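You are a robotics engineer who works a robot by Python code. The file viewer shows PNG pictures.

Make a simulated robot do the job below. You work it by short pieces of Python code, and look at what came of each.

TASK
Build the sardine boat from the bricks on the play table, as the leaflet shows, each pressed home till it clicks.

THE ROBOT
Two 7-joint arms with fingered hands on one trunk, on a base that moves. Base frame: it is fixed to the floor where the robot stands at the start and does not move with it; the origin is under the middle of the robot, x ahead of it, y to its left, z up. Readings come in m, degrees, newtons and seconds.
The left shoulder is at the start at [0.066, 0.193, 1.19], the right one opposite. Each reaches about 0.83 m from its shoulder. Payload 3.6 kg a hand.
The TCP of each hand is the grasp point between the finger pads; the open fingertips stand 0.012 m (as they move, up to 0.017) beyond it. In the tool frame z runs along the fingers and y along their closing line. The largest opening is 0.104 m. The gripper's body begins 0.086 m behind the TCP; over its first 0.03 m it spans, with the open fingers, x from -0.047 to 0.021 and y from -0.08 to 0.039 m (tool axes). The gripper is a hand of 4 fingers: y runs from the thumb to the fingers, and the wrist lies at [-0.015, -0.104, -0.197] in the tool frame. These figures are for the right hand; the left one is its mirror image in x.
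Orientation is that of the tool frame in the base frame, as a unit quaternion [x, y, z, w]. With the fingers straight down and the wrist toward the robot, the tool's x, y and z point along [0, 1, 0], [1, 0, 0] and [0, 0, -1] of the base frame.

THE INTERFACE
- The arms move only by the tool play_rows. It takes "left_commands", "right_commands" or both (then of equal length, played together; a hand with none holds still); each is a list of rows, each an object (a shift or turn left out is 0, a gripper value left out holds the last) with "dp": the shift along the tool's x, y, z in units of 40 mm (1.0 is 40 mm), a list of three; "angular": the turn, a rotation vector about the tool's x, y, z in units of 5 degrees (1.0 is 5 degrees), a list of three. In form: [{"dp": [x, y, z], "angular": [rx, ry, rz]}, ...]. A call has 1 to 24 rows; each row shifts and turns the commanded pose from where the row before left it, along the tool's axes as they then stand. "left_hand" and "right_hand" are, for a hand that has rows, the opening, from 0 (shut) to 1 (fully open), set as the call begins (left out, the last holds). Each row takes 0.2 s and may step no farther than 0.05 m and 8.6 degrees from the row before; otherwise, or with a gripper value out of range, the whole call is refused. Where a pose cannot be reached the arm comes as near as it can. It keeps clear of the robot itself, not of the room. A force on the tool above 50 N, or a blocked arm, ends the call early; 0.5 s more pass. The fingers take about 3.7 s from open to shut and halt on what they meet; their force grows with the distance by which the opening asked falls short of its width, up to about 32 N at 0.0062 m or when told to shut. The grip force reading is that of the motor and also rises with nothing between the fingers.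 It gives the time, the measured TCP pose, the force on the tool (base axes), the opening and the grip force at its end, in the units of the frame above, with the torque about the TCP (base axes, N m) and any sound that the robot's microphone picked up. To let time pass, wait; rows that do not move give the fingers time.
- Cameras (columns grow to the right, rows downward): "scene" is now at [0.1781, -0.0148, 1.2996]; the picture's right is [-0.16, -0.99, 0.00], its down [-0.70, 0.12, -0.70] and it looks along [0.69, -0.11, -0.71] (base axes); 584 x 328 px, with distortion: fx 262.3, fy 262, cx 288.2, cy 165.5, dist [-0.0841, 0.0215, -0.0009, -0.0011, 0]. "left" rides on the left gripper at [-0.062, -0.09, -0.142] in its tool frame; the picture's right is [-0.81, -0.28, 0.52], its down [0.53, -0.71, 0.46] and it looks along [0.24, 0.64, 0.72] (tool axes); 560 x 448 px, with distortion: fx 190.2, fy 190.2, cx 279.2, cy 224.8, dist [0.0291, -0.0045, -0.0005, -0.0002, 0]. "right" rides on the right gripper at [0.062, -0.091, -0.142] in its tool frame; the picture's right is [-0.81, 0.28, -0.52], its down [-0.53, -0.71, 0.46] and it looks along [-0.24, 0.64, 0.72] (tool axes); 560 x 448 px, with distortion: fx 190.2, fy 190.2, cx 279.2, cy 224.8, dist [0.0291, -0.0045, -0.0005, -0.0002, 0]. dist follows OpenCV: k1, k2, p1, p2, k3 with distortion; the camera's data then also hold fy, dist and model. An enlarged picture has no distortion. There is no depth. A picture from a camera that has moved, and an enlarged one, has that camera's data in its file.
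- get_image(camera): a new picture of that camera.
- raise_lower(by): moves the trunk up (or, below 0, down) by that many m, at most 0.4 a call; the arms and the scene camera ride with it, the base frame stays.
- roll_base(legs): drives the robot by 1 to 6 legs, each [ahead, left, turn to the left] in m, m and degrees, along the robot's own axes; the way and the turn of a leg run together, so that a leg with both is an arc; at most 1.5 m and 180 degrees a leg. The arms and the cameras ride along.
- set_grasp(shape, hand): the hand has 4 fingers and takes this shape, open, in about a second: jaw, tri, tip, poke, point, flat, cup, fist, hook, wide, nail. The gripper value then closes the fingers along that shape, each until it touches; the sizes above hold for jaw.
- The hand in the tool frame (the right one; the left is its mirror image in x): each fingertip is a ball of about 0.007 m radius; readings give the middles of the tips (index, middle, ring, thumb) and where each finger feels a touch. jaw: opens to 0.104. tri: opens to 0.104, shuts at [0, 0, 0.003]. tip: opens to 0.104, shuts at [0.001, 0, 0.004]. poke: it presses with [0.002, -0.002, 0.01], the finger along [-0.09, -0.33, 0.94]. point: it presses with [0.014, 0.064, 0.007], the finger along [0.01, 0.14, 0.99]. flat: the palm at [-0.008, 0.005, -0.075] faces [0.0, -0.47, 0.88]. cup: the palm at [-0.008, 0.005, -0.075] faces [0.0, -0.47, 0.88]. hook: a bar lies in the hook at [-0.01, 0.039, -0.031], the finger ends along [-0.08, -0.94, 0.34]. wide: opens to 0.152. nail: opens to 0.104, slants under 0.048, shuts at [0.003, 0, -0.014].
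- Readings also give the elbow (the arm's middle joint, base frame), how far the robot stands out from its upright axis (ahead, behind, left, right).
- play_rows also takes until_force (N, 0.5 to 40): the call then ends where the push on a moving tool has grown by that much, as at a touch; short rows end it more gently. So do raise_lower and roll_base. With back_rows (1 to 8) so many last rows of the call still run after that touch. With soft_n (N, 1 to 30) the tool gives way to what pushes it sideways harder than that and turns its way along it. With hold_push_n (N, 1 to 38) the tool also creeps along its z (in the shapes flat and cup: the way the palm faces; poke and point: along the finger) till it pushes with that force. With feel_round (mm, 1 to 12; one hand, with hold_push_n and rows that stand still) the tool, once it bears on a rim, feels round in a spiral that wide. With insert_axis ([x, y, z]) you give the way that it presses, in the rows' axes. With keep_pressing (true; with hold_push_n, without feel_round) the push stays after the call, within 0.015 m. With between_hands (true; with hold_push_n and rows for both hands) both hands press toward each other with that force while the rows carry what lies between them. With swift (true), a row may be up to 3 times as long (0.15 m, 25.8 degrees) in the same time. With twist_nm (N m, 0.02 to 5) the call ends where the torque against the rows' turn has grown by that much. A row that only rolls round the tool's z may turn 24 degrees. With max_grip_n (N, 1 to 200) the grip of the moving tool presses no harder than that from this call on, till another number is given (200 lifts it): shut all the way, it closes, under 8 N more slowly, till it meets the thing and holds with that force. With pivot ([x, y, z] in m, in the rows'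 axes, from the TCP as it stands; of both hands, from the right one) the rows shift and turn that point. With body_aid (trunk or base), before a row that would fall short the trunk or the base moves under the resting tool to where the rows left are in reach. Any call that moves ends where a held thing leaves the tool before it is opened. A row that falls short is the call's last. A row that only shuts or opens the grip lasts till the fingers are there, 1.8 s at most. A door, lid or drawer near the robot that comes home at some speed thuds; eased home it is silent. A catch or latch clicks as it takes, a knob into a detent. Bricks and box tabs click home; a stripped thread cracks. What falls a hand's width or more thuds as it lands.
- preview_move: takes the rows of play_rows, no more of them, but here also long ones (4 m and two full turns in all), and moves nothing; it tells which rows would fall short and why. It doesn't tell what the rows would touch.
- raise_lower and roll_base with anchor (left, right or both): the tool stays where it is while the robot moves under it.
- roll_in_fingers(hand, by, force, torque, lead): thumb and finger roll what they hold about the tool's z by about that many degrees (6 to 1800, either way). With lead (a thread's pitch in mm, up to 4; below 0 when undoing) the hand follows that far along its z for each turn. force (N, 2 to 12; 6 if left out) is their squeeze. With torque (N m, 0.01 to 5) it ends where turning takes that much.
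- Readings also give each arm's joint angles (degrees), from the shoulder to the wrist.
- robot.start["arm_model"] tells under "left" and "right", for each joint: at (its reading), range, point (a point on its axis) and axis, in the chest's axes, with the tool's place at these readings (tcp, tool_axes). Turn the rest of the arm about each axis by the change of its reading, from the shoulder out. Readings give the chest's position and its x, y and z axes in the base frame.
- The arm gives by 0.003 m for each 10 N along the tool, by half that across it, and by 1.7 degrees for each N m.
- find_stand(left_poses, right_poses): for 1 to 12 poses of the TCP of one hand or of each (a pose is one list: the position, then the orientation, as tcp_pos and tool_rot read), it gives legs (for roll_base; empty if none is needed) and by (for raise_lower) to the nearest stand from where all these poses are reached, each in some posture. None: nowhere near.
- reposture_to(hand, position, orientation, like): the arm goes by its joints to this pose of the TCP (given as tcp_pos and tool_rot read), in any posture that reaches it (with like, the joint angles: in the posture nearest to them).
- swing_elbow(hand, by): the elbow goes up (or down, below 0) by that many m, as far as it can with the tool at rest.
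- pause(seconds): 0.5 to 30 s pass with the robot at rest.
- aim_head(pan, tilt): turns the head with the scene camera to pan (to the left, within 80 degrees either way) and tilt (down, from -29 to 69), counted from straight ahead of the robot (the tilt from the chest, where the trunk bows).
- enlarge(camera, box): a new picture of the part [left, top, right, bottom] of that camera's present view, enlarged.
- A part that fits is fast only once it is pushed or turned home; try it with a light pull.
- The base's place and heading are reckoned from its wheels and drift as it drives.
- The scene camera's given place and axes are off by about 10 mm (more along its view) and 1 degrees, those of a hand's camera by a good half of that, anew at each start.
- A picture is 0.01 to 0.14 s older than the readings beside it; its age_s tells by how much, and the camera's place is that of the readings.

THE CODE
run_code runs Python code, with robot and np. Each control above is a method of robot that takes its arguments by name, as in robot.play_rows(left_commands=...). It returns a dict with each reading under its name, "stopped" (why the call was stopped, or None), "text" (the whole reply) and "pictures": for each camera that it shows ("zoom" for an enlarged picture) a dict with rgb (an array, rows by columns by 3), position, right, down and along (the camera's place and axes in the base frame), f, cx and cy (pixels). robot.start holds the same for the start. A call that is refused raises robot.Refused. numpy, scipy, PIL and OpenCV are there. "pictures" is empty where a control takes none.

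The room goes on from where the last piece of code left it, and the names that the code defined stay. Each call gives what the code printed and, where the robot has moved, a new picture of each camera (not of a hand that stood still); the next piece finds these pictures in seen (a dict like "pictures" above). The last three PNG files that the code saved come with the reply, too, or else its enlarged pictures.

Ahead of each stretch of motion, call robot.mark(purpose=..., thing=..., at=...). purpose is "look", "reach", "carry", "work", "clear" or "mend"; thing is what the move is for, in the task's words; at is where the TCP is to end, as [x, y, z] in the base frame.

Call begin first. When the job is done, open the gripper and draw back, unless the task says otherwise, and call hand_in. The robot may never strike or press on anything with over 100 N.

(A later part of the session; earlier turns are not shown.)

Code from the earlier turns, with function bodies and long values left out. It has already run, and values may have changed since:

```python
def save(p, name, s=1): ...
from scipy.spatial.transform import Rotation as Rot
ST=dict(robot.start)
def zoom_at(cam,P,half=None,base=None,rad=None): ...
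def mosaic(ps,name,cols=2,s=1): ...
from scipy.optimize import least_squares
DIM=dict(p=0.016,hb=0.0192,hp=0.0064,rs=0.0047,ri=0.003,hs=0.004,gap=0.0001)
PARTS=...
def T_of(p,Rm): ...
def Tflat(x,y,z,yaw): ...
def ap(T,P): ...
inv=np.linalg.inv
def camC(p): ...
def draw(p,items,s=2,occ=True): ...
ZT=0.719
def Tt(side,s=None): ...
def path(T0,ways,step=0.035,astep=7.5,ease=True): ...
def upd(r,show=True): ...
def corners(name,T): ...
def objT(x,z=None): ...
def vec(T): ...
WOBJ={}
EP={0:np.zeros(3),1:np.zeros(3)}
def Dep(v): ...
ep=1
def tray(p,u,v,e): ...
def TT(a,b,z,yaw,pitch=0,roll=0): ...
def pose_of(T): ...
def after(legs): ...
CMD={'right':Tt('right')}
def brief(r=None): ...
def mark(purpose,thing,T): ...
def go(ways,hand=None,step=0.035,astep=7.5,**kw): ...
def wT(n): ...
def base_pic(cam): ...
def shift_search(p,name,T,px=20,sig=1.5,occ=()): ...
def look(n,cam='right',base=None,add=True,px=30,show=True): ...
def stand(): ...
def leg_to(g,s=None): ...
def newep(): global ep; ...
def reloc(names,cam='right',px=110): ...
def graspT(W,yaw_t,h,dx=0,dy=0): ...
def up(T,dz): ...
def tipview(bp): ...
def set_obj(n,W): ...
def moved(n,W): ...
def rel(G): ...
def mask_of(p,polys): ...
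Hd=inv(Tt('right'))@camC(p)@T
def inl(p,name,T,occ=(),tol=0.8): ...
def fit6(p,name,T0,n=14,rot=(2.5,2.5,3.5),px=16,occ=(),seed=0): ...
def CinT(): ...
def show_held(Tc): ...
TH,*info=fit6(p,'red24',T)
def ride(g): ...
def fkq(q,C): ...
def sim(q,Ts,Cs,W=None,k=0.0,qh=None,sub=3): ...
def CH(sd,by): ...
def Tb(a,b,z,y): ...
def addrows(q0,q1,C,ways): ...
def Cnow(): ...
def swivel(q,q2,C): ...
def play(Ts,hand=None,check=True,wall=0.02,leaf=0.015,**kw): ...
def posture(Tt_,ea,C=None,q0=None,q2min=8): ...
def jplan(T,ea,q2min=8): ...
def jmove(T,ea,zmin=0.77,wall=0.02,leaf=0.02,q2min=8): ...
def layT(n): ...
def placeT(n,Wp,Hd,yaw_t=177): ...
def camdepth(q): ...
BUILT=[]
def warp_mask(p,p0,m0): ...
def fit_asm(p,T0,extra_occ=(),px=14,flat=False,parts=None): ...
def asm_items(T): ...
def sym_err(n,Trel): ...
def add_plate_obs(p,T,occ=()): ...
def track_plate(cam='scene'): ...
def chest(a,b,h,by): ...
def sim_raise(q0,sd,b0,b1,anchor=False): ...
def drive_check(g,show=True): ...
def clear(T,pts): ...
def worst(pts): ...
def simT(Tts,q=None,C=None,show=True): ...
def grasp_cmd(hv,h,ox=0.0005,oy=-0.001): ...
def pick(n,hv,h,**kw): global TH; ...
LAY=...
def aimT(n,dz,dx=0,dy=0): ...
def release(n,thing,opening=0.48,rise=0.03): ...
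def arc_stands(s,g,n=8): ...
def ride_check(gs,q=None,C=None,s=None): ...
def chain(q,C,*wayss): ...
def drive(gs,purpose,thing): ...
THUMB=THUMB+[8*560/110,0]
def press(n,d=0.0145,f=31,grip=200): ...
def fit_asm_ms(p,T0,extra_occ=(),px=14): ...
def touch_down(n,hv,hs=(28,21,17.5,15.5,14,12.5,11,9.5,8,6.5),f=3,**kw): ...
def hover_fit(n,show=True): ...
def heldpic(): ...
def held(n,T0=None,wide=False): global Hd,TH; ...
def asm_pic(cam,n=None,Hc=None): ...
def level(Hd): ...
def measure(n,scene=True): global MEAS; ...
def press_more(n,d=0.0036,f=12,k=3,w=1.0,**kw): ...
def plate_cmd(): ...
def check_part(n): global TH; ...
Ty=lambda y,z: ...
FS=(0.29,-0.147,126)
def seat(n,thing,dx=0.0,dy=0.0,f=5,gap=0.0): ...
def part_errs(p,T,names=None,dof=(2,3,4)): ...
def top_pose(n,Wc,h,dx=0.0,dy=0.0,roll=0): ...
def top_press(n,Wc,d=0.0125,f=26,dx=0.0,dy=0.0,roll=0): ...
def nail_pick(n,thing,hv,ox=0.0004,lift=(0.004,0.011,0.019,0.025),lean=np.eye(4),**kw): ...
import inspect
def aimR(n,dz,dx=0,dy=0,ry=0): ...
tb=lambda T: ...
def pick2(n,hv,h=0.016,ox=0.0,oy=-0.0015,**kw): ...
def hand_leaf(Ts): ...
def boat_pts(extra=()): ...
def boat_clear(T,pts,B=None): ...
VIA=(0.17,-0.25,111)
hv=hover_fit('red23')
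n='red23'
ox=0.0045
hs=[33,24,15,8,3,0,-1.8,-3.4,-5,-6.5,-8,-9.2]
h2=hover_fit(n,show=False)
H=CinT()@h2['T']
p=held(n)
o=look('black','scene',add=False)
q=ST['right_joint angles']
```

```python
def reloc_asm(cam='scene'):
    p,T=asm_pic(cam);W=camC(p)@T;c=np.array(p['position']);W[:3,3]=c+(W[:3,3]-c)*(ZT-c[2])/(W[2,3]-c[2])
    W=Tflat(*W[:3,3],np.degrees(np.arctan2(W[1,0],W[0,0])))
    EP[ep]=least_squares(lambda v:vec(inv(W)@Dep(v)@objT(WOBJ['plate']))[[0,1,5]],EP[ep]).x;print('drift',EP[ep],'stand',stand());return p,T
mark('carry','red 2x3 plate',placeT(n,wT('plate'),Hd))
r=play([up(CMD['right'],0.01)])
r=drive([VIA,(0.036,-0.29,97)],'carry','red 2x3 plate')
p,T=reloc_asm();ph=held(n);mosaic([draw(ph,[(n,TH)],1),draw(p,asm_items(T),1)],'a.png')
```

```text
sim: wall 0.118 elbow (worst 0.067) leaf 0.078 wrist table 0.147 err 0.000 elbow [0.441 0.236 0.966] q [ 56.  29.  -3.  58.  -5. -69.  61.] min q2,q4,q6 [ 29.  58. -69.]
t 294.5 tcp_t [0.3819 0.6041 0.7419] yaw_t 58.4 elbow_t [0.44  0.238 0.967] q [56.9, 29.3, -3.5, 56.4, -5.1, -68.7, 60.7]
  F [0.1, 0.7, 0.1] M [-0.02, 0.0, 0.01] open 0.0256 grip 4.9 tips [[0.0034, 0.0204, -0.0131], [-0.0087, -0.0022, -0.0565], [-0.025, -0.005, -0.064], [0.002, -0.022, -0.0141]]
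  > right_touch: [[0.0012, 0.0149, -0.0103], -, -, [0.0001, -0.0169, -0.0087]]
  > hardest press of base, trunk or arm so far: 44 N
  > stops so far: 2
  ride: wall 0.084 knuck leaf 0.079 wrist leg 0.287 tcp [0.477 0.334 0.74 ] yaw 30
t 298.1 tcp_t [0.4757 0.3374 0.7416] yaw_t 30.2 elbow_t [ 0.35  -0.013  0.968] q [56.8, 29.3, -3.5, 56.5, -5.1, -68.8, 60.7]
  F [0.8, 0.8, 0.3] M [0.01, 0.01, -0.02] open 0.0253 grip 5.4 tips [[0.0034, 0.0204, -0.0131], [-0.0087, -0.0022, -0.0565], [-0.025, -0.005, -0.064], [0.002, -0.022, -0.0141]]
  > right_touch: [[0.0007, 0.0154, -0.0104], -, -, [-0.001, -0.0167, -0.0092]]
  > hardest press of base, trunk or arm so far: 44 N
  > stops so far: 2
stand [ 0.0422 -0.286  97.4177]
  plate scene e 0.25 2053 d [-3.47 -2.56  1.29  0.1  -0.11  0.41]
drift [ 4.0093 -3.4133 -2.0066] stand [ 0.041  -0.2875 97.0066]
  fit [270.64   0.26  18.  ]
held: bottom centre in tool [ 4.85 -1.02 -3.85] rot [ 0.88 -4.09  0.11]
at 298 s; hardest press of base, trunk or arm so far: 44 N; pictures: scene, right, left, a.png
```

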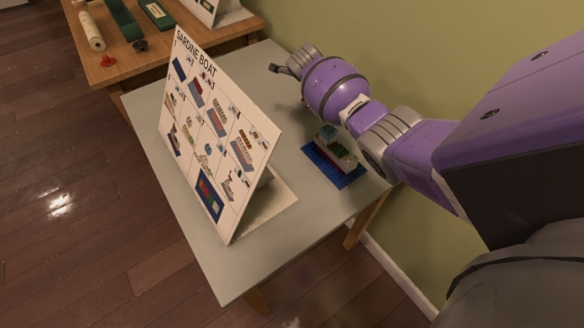

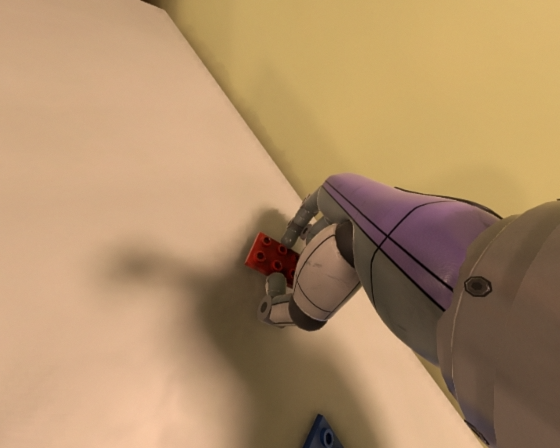

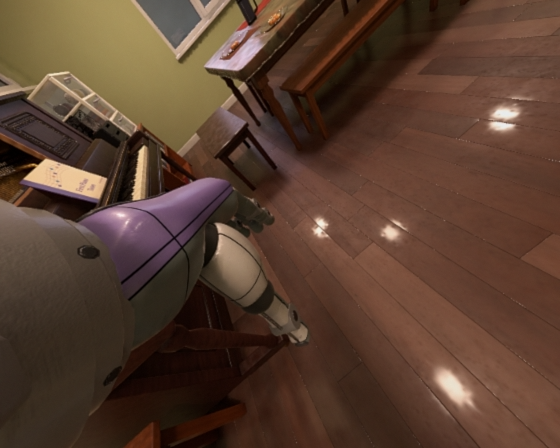

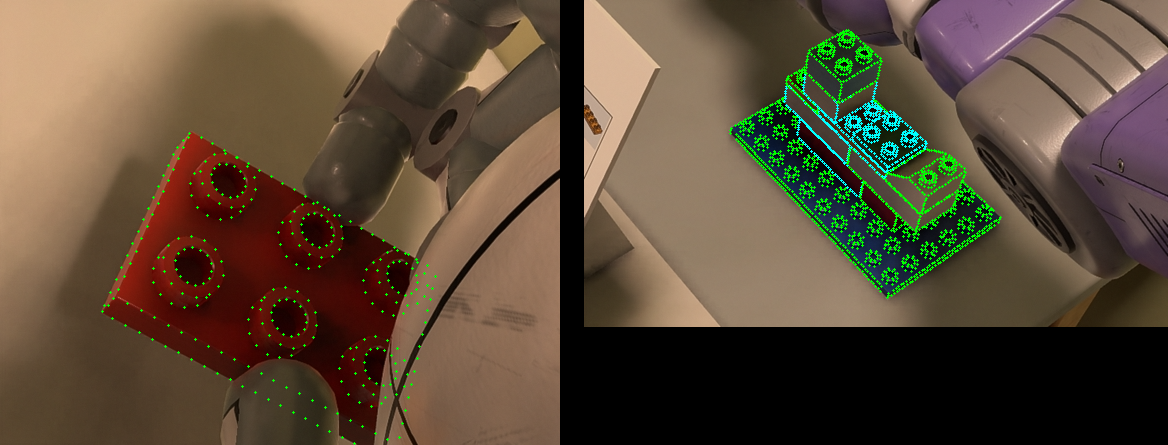

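```python
def boat_dist(Pw):
    X=ap(inv(wT('plate')),Pw);d=[]
    for k in BUILT:
        nx,ny,h,_=PARTS[k];c=np.array(LAY[k]);lo=c-[nx*.008,ny*.008,0];hi=c+[nx*.008,ny*.008,DIM[h]+DIM['hs']]
        d.append(np.linalg.norm(np.maximum(0,np.maximum(lo-X,X-hi)),axis=1).min())
    return min(d)
NB=np.array([[0,-0.02,-0.005],[0,0.02,-0.005],[0,-0.045,-0.012],[0,-0.055,-0.03],[0,-0.07,-0.07],[0,0.045,-0.015],[-0.03,0.03,-0.02],[0.062,-0.091,-0.12]])
P=placeT(n,wT('plate'),Hd)
ways=[TT(0.45,0.28,0.79,85),TT(0.412,0.22,0.822,148),up(P,0.018),up(P,0.011)]
Ts=path(CMD['right'],ways,0.03,7.9);print(len(Ts))
ds=[round(boat_dist(np.r_[corners(n,T@Hd),ap(T,NB)])*1e3) for T in Ts];print(ds)
assert min(ds[:-2])>=9 and len(Ts)<=24
r=play(Ts);measure(n)
```

```text
21
[96, 84, 73, 65, 59, 56, 51, 47, 45, 46, 44, 34, 26, 19, 14, 12, 12, 13, 14, 14, 7]
  sim: wall 0.043 bulb (worst 0.021) leaf 0.103 fore table 0.149 err 0.000 elbow [ 0.469 -0.088  1.031] q [ 44.  57. -10.  72.  95. -94. -91.] min q2,q4,q6 [ 30.  60. -94.]
t 302.8 tcp_t [0.3973 0.1683 0.816 ] yaw_t -179.4 elbow_t [ 0.467 -0.09   1.031] q [43.4, 56.8, -9.8, 72.3, 94.5, -94.4, -90.4]
  F [-0.3, -0.1, 0.0] M [0.02, 0.0, -0.02] open 0.0256 grip 5.1 tips [[0.0015, 0.0198, -0.0145], [-0.0087, -0.0022, -0.0565], [-0.025, -0.0034, -0.0647], [0.001, -0.0215, -0.0147]]
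  > right_touch: [[-0.0008, 0.0157, -0.0087], -, -, [-0.0017, -0.017, -0.0061]]
  > hardest press of base, trunk or arm so far: 44 N
  > stops so far: 2
  fit [238.37   0.28  15.  ]
held: bottom centre in tool [ 4.04 -1.1  -2.77] rot [-3.32 -7.9  -0.88]
  plate right e 0.25 1430 d [ 0.26  0.46  0.17  0.13 -0.25  0.1 ]
HAND  err [-0.91  0.47 10.1  -4.12  4.    0.37]
  plate scene e 0.25 2018 d [ 0.53 -0.7   1.05  0.12 -0.05 -0.  ]
SCENE err [-0.49 -0.53 10.1  -4.12  4.    0.41]
BOTH  err [-1.03  0.17  9.56 -4.12  4.    0.37]
at 303 s; hardest press of base, trunk or arm so far: 44 N; pictures: scene, right, a.png
```

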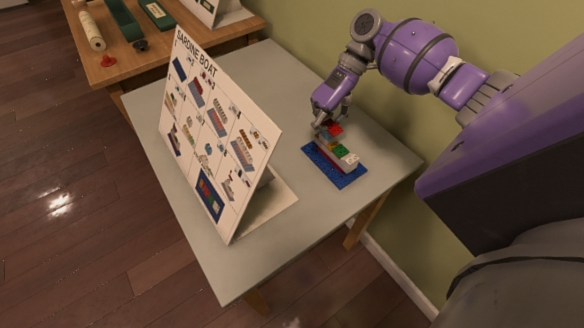

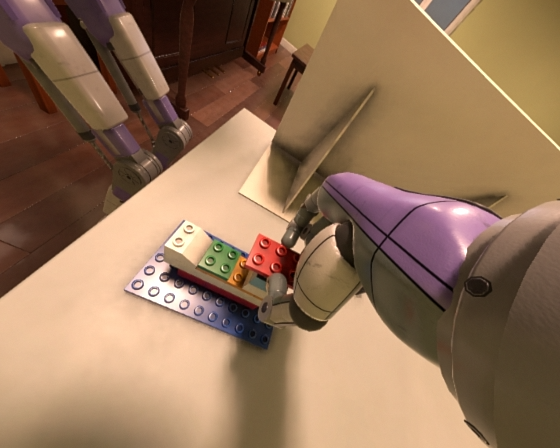

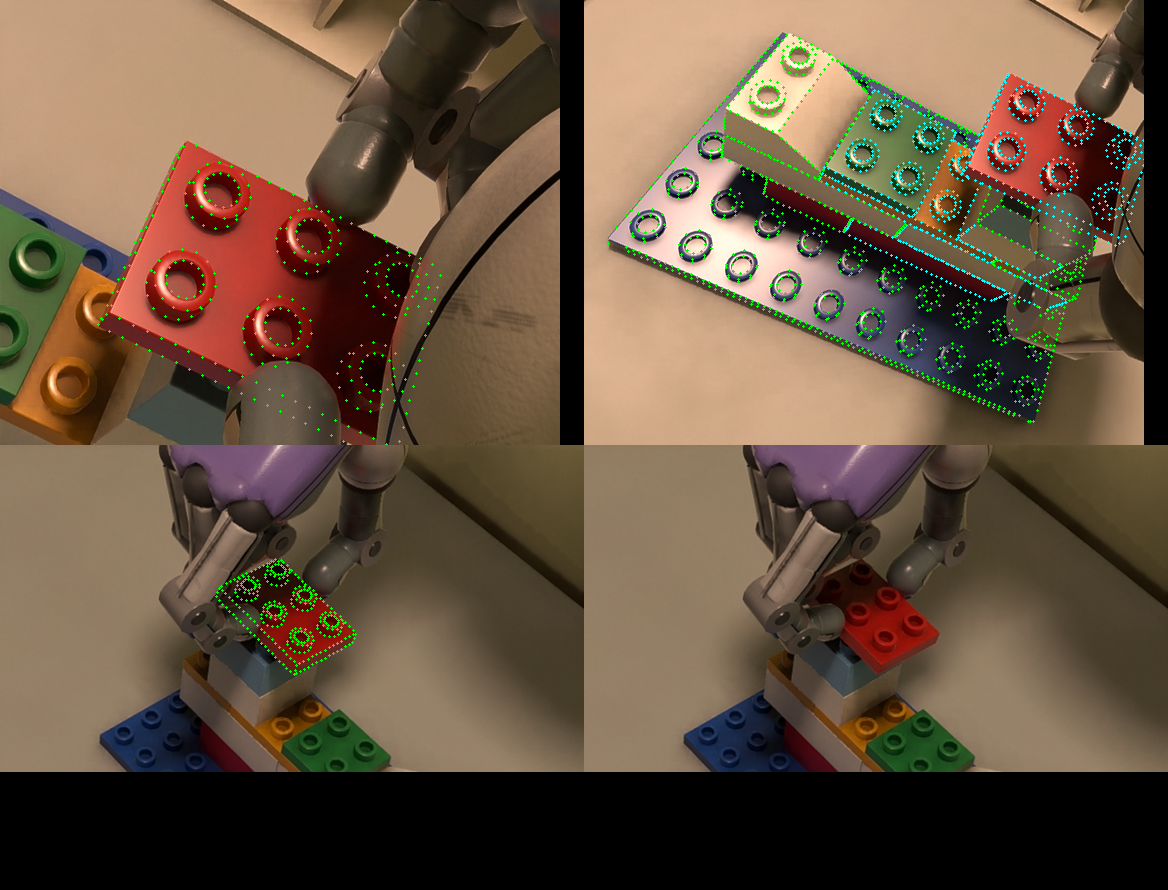

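```python
def aimR2(n,dz,dx=0,dy=0,rx=0,ry=0):
    A=aimT(n,dz,dx,dy);Trel=MEAS['Trel'];rv=np.radians(rx)*Trel[0,:3]+np.radians(ry)*Trel[1,:3]
    return A@Hd@T_of([0,0,0],Rot.from_rotvec(rv).as_matrix())@inv(Hd)
Ts=[aimR2(n,z*1e-3,-0.0001,0.0001,rx,ry) for z,rx,ry in ((8.3,-2.8,2.6),(6.6,-1.6,1.2),(5.5,-1.6,1.2),(4.4,-1.6,1.2),(3.2,-1.6,1.2),(2.0,-1.6,1.2),(0.8,-1.6,1.2))]
simT([tb(T) for T in Ts])
mark('work','red 2x3 plate',aimT(n,0))
r=play(Ts,until_force=3.5,check=False);measure(n)
```

```text
sim: wall 0.051 bulb (worst 0.032) leaf 0.127 knuck table 0.215 err 0.000 elbow [ 0.464 -0.08   1.028] q [ 46.  56. -13.  71.  92. -95. -89.] min q2,q4,q6 [ 56.  71. -96.]
t 304.8 tcp_t [0.3981 0.1674 0.8081] yaw_t -179.8 elbow_t [ 0.463 -0.079  1.029] q [45.9, 56.0, -12.5, 70.9, 91.8, -95.6, -88.4]
  F [0.7, 0.2, 0.0] M [0.0, 0.01, -0.05] open 0.0261 grip 4.6 tips [[0.0014, 0.0205, -0.0136], [-0.0087, -0.0022, -0.0565], [-0.025, -0.0034, -0.0647], [0.0023, -0.0224, -0.0152]]
  > right_touch: [[-0.0007, 0.0155, -0.0083], -, -, [-0.0023, -0.0155, -0.0081]]
  > hardest press of base, trunk or arm so far: 44 N
  > stops so far: 2
  > stopped in row 7 (right hand): the force on the tool changed by as much as was asked; the commanded pose now lies on the row's line, as far along as the tool got
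  fit [239.82   0.45  12.  ]
held: bottom centre in tool [ 4.05 -0.7  -2.86] rot [-2.17 -7.08 -0.39]
  plate right e 0.25 1340 d [ 1.02 -0.54  0.12  0.22 -0.07 -0.09]
HAND  err [-0.09  0.33  3.71 -0.59  0.25 -0.15]
  plate scene e 0.25 2000 d [ 0.57 -0.29  1.01  0.08 -0.03 -0.07]
SCENE err [ 0.15 -0.29  3.71 -0.59  0.25 -0.25]
BOTH  err [-0.17  0.15  3.35 -0.59  0.25 -0.15]
at 305 s; hardest press of base, trunk or arm so far: 44 N; pictures: scene, right, a.png
```

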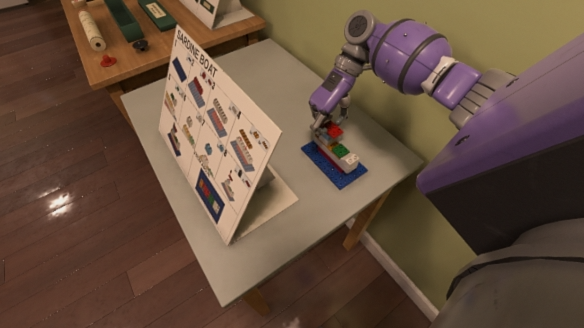

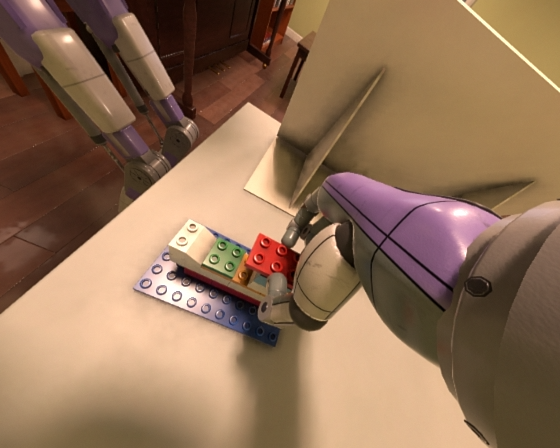

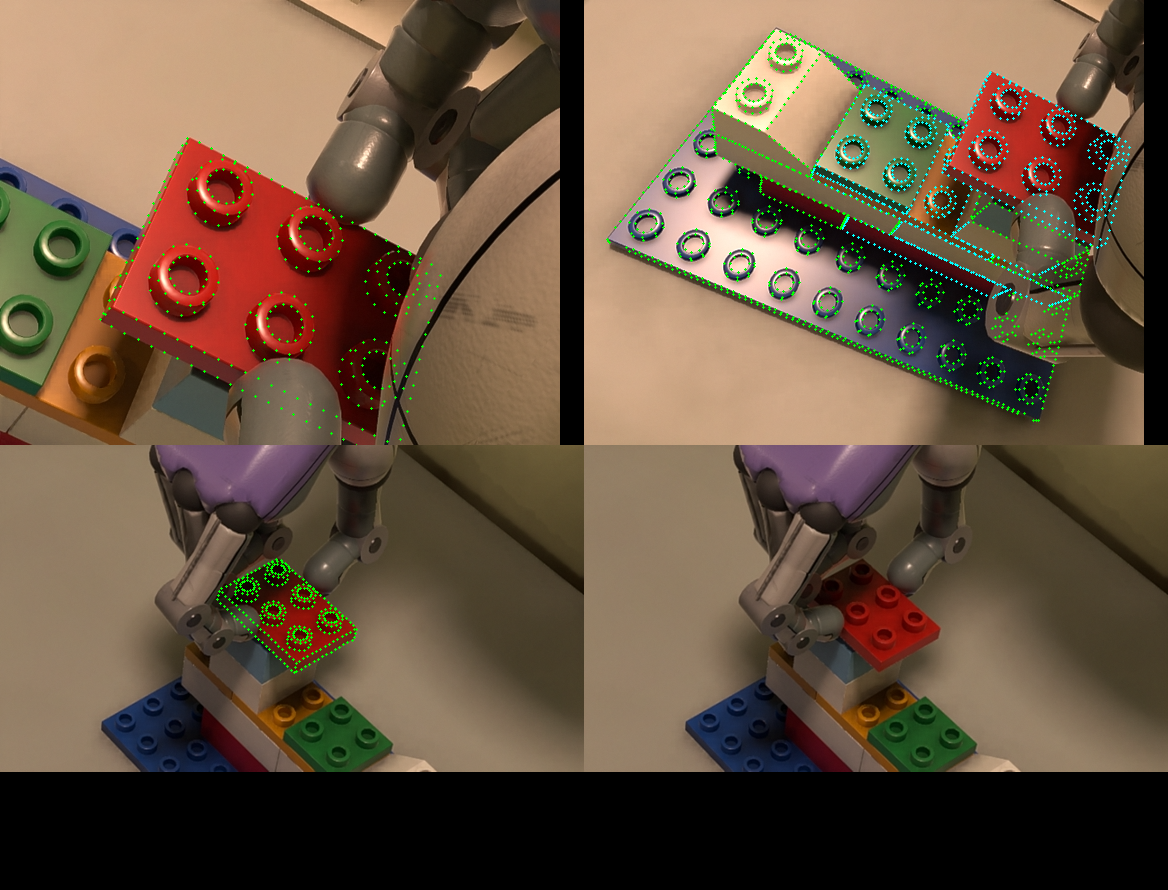

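```python
r=press_more(n,d=0.0065,f=12,k=4,w=0.0,max_grip_n=16)
```

```text
t 306.0 tcp_t [0.399  0.1673 0.805 ] yaw_t -179.7 elbow_t [ 0.462 -0.079  1.025] q [45.8, 55.7, -12.6, 70.3, 91.7, -95.3, -89.0]
  F [-2.1, -2.3, 9.7] M [0.01, -0.01, 0.03] open 0.0262 grip 16.3 tips [[0.0022, 0.0198, -0.0131], [-0.0091, -0.0012, -0.0596], [-0.025, -0.0034, -0.0647], [0.0023, -0.0224, -0.0152]]
  > right_touch: [[-0.002, 0.0145, -0.0079], -, -, [-0.0017, -0.0156, -0.0081]]
  > hardest press of base, trunk or arm so far: 44 N
  > stops so far: 2
  fit [232.95   0.48  14.  ]
held: bottom centre in tool [ 4.07 -0.69 -3.09] rot [-1.91 -8.58 -0.39]
  plate right e 0.25 1336 d [ 1.05 -0.4   0.59  0.08 -0.06  0.08]
HAND  err [-0.18  0.31  1.06 -0.4   1.96 -0.21]
  plate scene e 0.25 2009 d [ 0.83 -0.2   0.83  0.06 -0.07  0.01]
SCENE err [-0.03 -0.37  1.06 -0.4   1.96 -0.28]
BOTH  err [-0.29  0.1   0.68 -0.4   1.96 -0.21]
at 306 s; hardest press of base, trunk or arm so far: 44 N; pictures: scene, a.png
```

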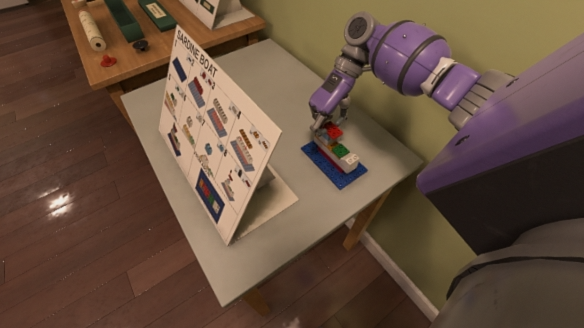

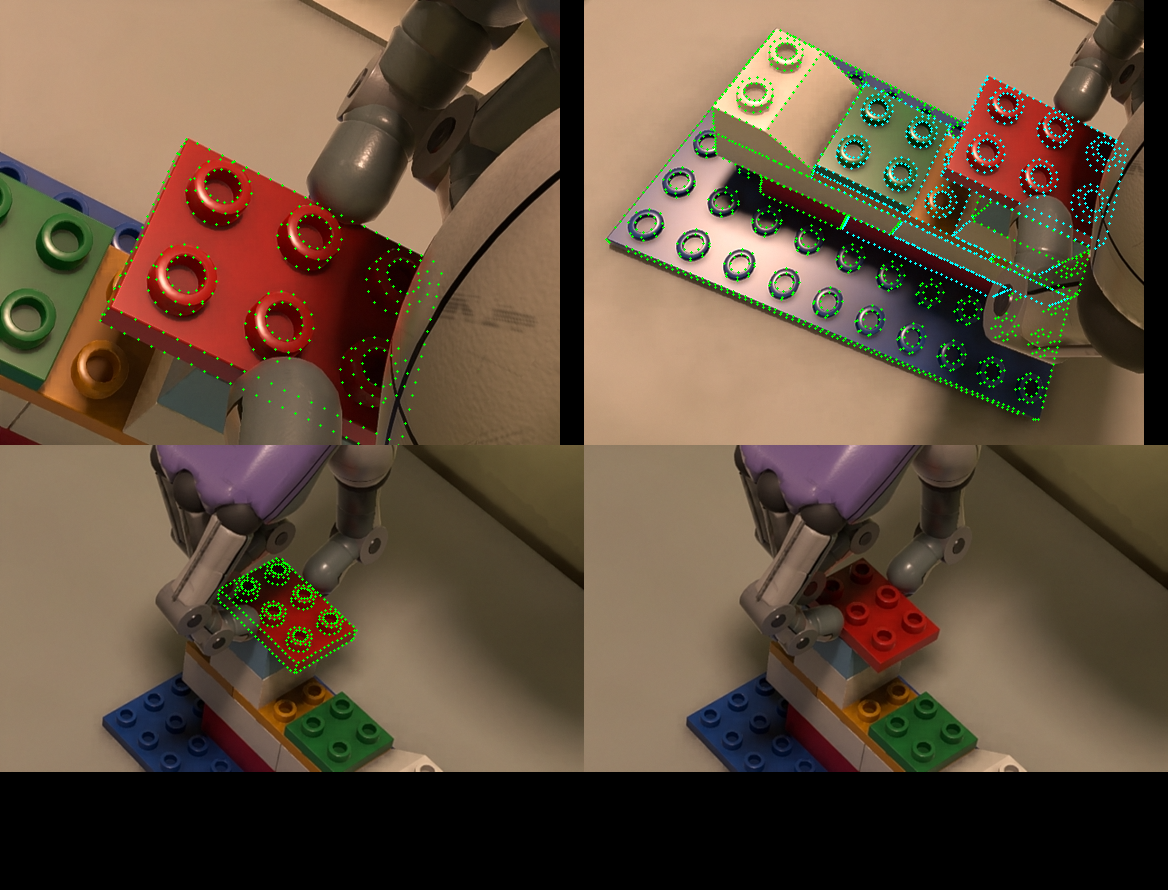

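```python
r=press_more(n,d=0.0036,f=10,k=3,w=0.0,max_grip_n=26)
```

```text
t 306.9 tcp_t [0.3995 0.1687 0.8036] yaw_t 179.7 elbow_t [ 0.46  -0.08   1.028] q [46.0, 55.5, -12.6, 69.9, 91.5, -95.0, -88.9]
  F [1.1, 0.4, 14.6] M [-0.09, -0.06, -0.22] open 0.0253 grip 25.8 tips [[0.0059, 0.0195, -0.0127], [-0.0091, -0.0012, -0.0596], [-0.025, -0.0034, -0.0647], [0.0033, -0.0223, -0.0146]]
  > right_touch: [[0.0053, 0.0146, -0.0075], -, -, [0.0002, -0.0162, -0.0082]]
  > heard: click
  > hardest press of base, trunk or arm so far: 44 N
  > stops so far: 2
  fit [261.93   0.43  17.  ]
held: bottom centre in tool [ 6.5  -0.96 -3.36] rot [-1.78 -6.53 -2.62]
  plate right e 0.26 1322 d [ 1.27  1.03  0.59  0.09 -0.11  0.61]
HAND  err [ 0.01  0.49  0.64 -0.26  0.06  1.07]
  plate scene e 0.25 2012 d [ 1.5  -0.08  1.17  0.06 -0.07  0.44]
SCENE err [ 0.21 -0.32  0.64 -0.26  0.06  1.1 ]
BOTH  err [-0.12  0.24  0.19 -0.26  0.06  1.07]
at 307 s; hardest press of base, trunk or arm so far: 44 N; pictures: scene, a.png
```

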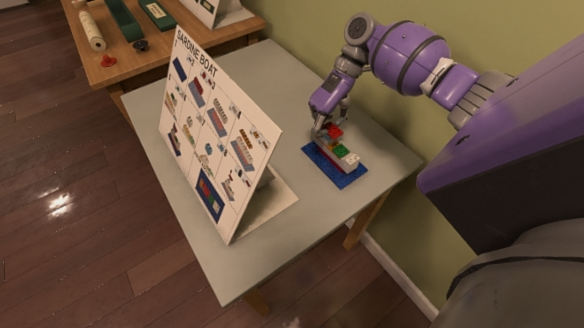

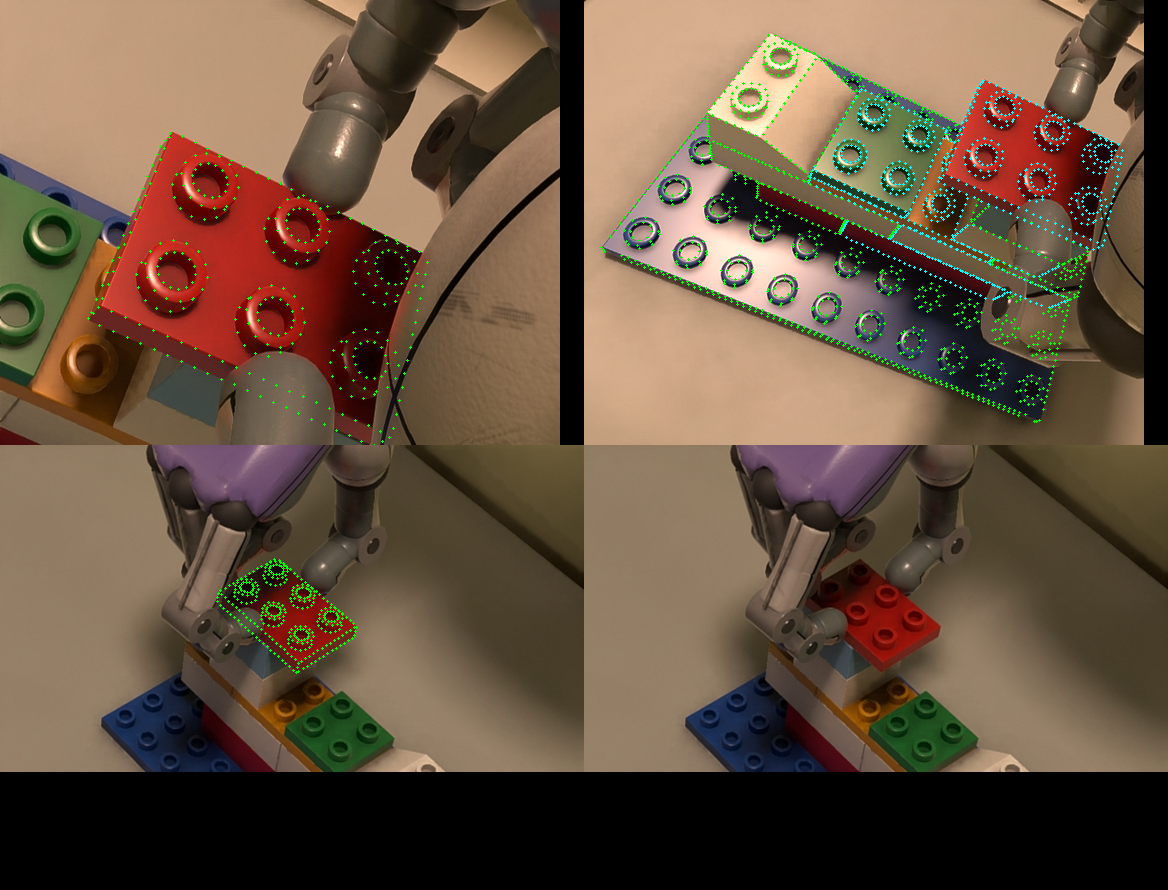

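```python
mark('clear','red 2x3 plate',up(CMD['right'],0.035))
U=up(CMD['right'],0.0022)
r=play([up(CMD['right'],0.001),U,U,U,U],hand=0.42,check=False);BUILT.append('red23')
check_part('red23')
```

```text
t 308.4 tcp_t [0.3996 0.1667 0.8004] yaw_t -179.8 elbow_t [ 0.462 -0.078  1.027] q [45.9, 55.3, -12.9, 69.6, 91.3, -95.1, -89.5]
  F [0.5, 0.4, 0.7] M [0.03, -0.01, -0.03] open 0.0438 grip 0.0 tips [[0.0018, 0.029, -0.0137], [-0.0089, -0.0039, -0.0482], [-0.0246, -0.0069, -0.0568], [0.0, -0.0301, -0.0152]]
  > right_mean force: [0.04, -0.09, -0.06]
  > hardest press of base, trunk or arm so far: 44 N
  > stops so far: 2
  fit [215.7    0.47  18.  ]
held: bottom centre in tool [ 5.19 -0.53 -7.59] rot [-1.2  -6.39 -1.51]
  plate right e 0.26 1282 d [ 1.49 -0.15 -0.62  0.17 -0.25  0.61]
HAND  err [-0.01  0.36  0.35  0.32 -0.32  0.49]
  plate scene e 0.25 2014 d [ 1.23  0.04  0.84  0.01 -0.04  0.46]
SCENE err [ 0.04 -0.16  0.35  0.32 -0.32  0.39]
BOTH  err [-0.11  0.2   0.08  0.32 -0.32  0.49]
at 308 s; hardest press of base, trunk or arm so far: 44 N; pictures: scene, right, a.png
```

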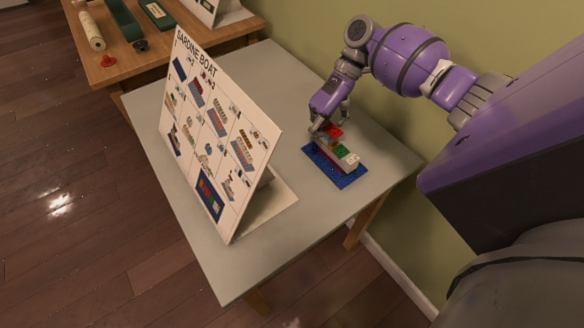

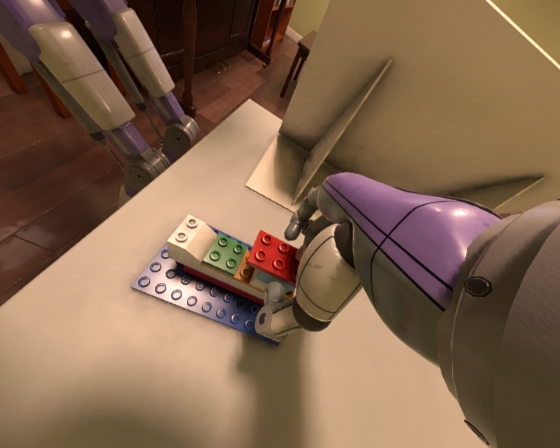

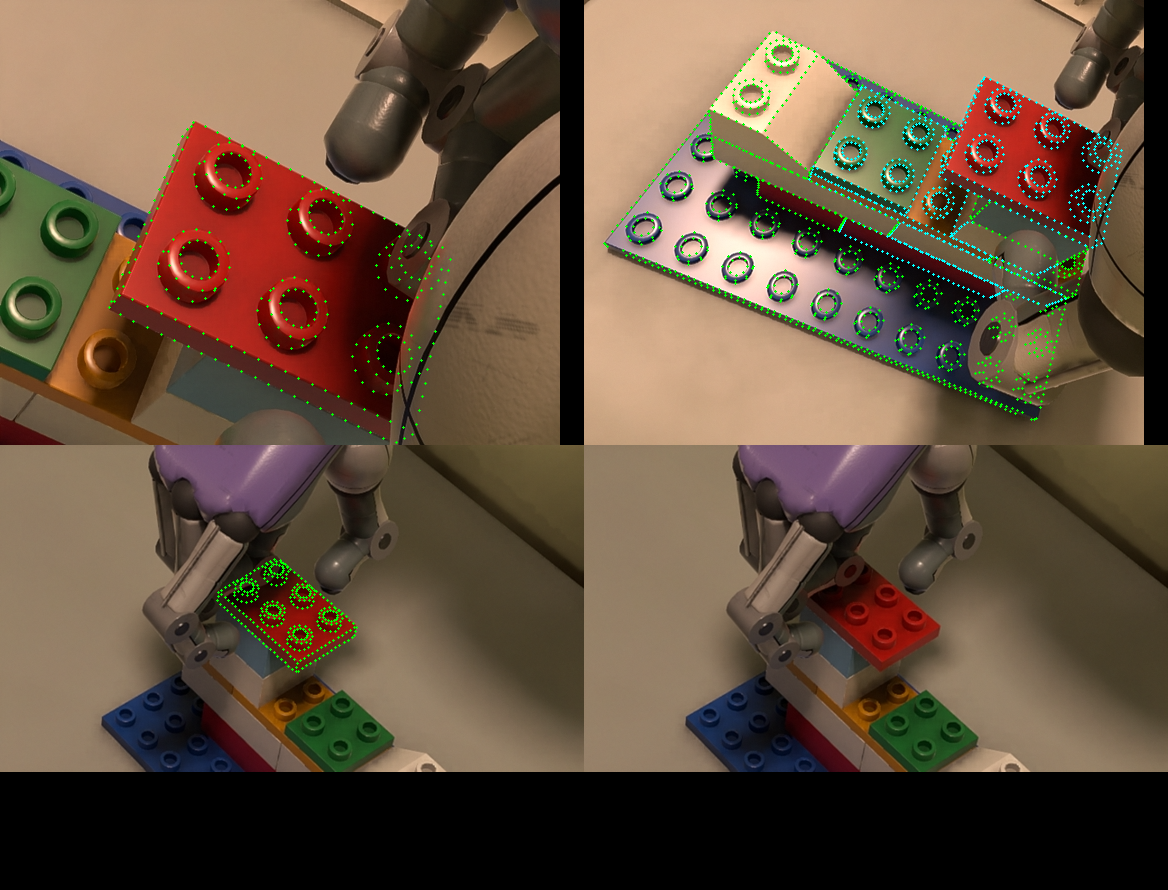

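```python
track_plate()
n='black';g=tb(wT(n))[:3,3];G=TT(g[0],g[1],g[2]+0.0175,130)
w1=[up(CMD['right'],0.018),TT(0.388,0.212,0.826,171)];w2=[TT(0.345,0.29,0.80,150),up(G,0.024)]
mark('reach','black round brick',G)
r=go(w1,step=0.018);assert 'pop' not in r['text']
r=upd(robot.set_grasp(shape='tri',hand='right'),False)
r=go(w2,step=0.016,hand=0.28)
hv=hover_fit(n)
```

```text
plate scene e 0.25 2148 d [ 1.44 -0.15  1.19  0.05 -0.1   0.45]
  sim: wall 0.053 bulb (worst 0.031) leaf 0.126 knuck table 0.217 err 0.000 elbow [ 0.462 -0.077  1.026] q [ 46.  55.  -9.  73.  91. -88. -82.] min q2,q4,q6 [ 55.  71. -95.]
t 309.8 tcp_t [0.3904 0.2129 0.8274] yaw_t 170.8 elbow_t [ 0.461 -0.077  1.026] q [46.7, 54.7, -8.9, 72.4, 90.8, -88.1, -82.6]
  F [0.0, 0.2, 0.3] M [0.0, 0.0, -0.01] open 0.0438 grip 0.1 tips [[0.001, 0.0279, -0.0135], [-0.0088, -0.0031, -0.047], [-0.0246, -0.0069, -0.0568], [0.0, -0.0301, -0.0152]]
  > hardest press of base, trunk or arm so far: 44 N
  > stops so far: 2
  sim: wall 0.064 bulb (worst 0.038) leaf 0.069 knuck table 0.170 err 0.000 elbow [ 0.374 -0.006  0.993] q [ 61.  35. -18.  56.  65. -60. -47.] min q2,q4,q6 [ 35.  56. -87.]
t 313.8 tcp_t [0.314  0.351  0.7602] yaw_t 130.0 elbow_t [ 0.371 -0.006  0.995] q [61.5, 35.4, -17.3, 55.5, 64.9, -60.6, -47.9]
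  F [-0.7, -0.3, 0.9] M [0.0, 0.02, 0.01] open 0.0272 grip 0.0 tips [[0.0082, 0.0206, 0.0038], [-0.009, 0.0211, 0.0041], [-0.0246, -0.0069, -0.0568], [-0.0012, -0.0225, 0.0031]]
  > hardest press of base, trunk or arm so far: 44 N
  > stops so far: 2
black d [0.4  0.47 0.62] dyaw 2.24 e 0.39 75 inl 84
held: bottom centre in tool [ 1.36  1.79 41.39] rot [  -0.14    0.1  -167.31]
at 314 s; hardest press of base, trunk or arm so far: 44 N; pictures: scene, right, a.png
```

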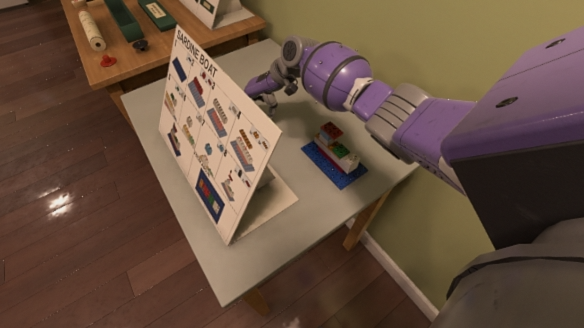

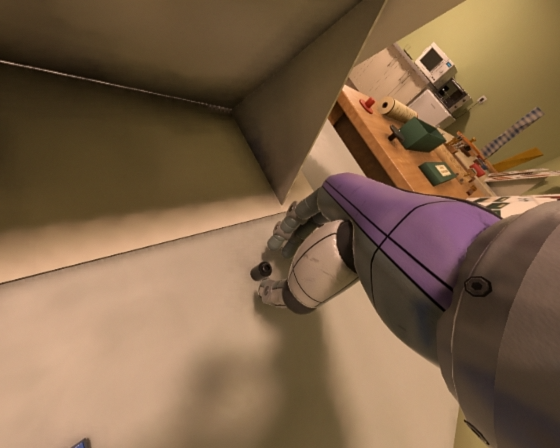

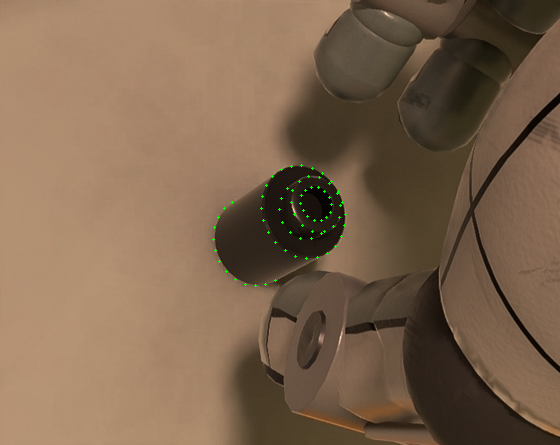

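```python
cy=np.degrees(np.arctan2(CMD['right'][1,1],CMD['right'][0,1]))
Wc=Tflat(*hv['Wc'][:3,3],cy+90);hv['Wc']=Wc
G=grasp_cmd(hv,0.0172,ox=-0.0002,oy=0.0002)
r=go([G],step=0.01,hand=0.22);assert not r['stopped']
r=play([G],hand=0.0,check=False,max_grip_n=6)
p=held(n,inv(CinT())@inv(G)@Wc);mosaic([draw(p,[(n,TH)],1),p],'a.png');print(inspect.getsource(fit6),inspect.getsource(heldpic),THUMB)
```

```text
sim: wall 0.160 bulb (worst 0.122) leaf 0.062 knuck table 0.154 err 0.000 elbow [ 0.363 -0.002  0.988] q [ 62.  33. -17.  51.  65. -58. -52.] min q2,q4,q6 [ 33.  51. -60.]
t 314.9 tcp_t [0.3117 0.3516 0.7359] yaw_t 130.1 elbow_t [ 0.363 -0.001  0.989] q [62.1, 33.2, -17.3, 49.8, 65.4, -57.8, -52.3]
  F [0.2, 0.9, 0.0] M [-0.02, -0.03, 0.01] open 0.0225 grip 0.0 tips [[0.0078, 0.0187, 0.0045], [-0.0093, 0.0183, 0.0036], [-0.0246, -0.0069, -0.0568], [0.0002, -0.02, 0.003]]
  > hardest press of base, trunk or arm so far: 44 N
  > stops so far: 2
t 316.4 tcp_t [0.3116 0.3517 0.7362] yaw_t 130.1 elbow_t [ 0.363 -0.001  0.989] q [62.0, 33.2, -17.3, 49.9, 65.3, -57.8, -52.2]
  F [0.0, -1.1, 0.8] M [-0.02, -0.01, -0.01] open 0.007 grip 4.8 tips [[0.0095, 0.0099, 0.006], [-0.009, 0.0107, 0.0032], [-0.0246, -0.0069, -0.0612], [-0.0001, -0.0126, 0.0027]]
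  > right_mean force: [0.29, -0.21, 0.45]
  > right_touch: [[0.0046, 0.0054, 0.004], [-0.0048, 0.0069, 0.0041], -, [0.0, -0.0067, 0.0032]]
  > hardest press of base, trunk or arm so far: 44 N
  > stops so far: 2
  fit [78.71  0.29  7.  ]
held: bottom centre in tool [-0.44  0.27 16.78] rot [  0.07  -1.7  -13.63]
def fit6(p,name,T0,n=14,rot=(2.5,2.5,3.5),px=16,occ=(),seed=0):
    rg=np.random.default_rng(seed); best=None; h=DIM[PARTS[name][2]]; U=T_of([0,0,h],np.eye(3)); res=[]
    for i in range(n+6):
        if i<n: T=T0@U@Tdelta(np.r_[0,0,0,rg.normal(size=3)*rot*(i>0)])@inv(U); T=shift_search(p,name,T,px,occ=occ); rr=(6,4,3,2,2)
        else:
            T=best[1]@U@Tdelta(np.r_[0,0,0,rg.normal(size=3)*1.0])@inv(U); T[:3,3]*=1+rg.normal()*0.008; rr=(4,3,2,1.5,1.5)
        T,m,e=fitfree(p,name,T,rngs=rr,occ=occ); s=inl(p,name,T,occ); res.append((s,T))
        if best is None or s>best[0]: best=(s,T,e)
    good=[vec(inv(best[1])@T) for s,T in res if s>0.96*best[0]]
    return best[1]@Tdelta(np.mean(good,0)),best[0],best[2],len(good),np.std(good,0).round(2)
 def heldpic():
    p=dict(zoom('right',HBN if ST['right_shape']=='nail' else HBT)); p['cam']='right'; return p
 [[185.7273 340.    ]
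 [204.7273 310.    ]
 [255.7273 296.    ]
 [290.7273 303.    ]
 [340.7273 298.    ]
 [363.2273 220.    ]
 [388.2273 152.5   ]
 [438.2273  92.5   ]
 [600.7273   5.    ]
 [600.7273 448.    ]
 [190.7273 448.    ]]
at 316 s; hardest press of base, trunk or arm so far: 44 N; pictures: scene, right, a.png
```

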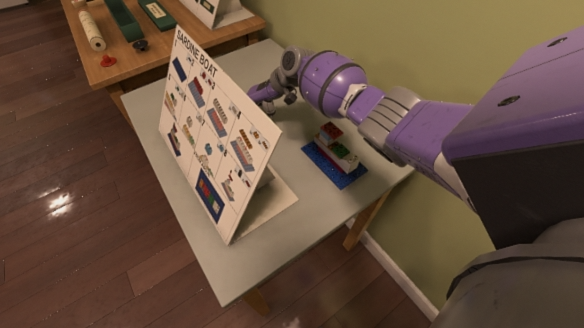

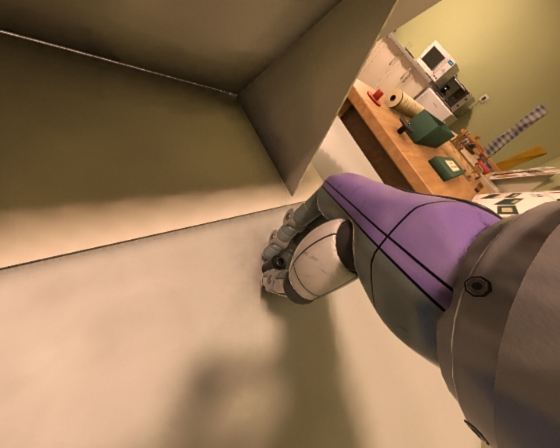

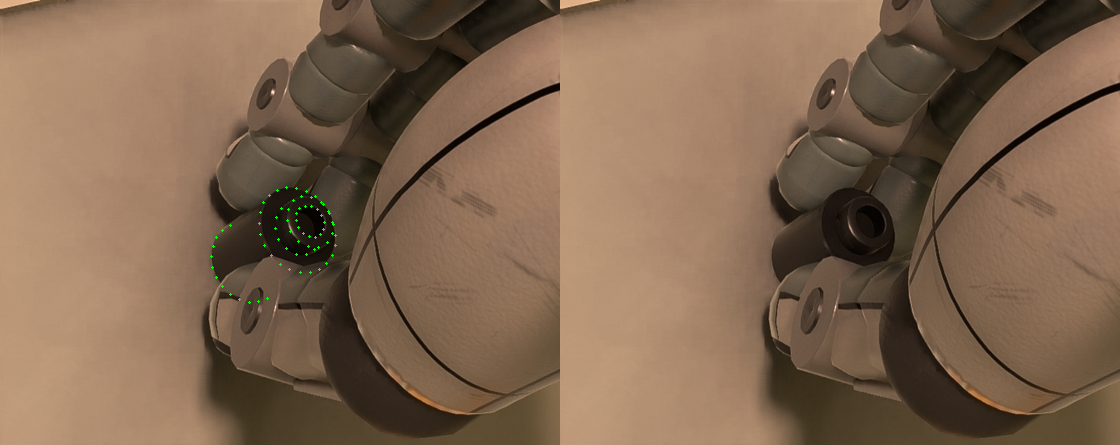

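```python
s_=tb(wT('plate')@layT(n))[:3,3];P=TT(*s_,170)@T_of(-Hd[:3,3],np.eye(3));Hv=up(P,0.010)
ways=[up(CMD['right'],0.025),TT(0.35,0.275,0.825,148),TT(0.384,0.205,0.847,165),Hv]
Ts=path(CMD['right'],ways,0.025)
TB=np.array([[0,0,0.017],[0,-0.008,0.017],[0.008,0,0.017],[0,-0.015,0.012],[0,-0.03,-0.005],[0,-0.05,-0.04]])
print([round(boat_dist(ap(T,TB))*1e3) for T in Ts])
mark('carry','black round brick',P)
r=play(Ts)
def measure_round():
    global Hd,TH
    measure('black');y=vec(inv(layT('black'))@MEAS['Trel'])[5];Z=Tflat(0,0,0,-y);MEAS['Trel']=MEAS['Trel']@Z;Hd=Hd@Z;TH=TH@Z;e=sym_err('black',MEAS['Trel']);print('ROUND err',e.round(2));return e
e=measure_round()
```

```text
[119, 122, 116, 102, 88, 75, 59, 44, 22, 9, 6]
  sim: wall 0.047 fore (worst 0.022) leaf 0.065 knuck table 0.162 err 0.000 elbow [ 0.482 -0.114  1.035] q [ 34.  59.  -0.  83.  95. -86. -78.] min q2,q4,q6 [ 34.  54. -86.]
t 319.1 tcp_t [0.3944 0.1789 0.8426] yaw_t 169.8 elbow_t [ 0.484 -0.114  1.035] q [34.2, 59.8, -1.1, 82.8, 95.7, -85.4, -79.0]
  F [0.1, 0.3, -0.2] M [-0.02, 0.02, -0.02] open 0.0072 grip 6.2 tips [[0.0089, 0.0094, 0.0029], [-0.0077, 0.0104, 0.0044], [-0.0252, -0.005, -0.0648], [-0.0001, -0.0126, 0.0027]]
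  > right_touch: [[0.0049, 0.0079, 0.004], [-0.0042, 0.0062, 0.0041], -, [0.0004, -0.0075, 0.0025]]
  > hardest press of base, trunk or arm so far: 44 N
  > stops so far: 2
  fit [72.61  0.46  1.  ]
held: bottom centre in tool [-0.26  0.68 17.58] rot [ 1.6   0.06 -4.06]
  plate right e 0.25 1929 d [-0.19 -1.95  0.59  0.05 -0.2   0.18]
HAND  err [-0.21  2.45  9.24  1.37  0.19 -7.14]
  plate scene e 0.25 2181 d [ 0.42 -0.73  1.22  0.02 -0.09  0.  ]
SCENE err [ 0.04  2.81  9.24  1.38  0.12 -1.86]
BOTH  err [-0.01  2.57  9.45  1.37  0.19 -7.14]
ROUND err [-0.01  2.57  9.45  1.38  0.1  -0.  ]
at 319 s; hardest press of base, trunk or arm so far: 44 N; pictures: scene, right, a.png
```

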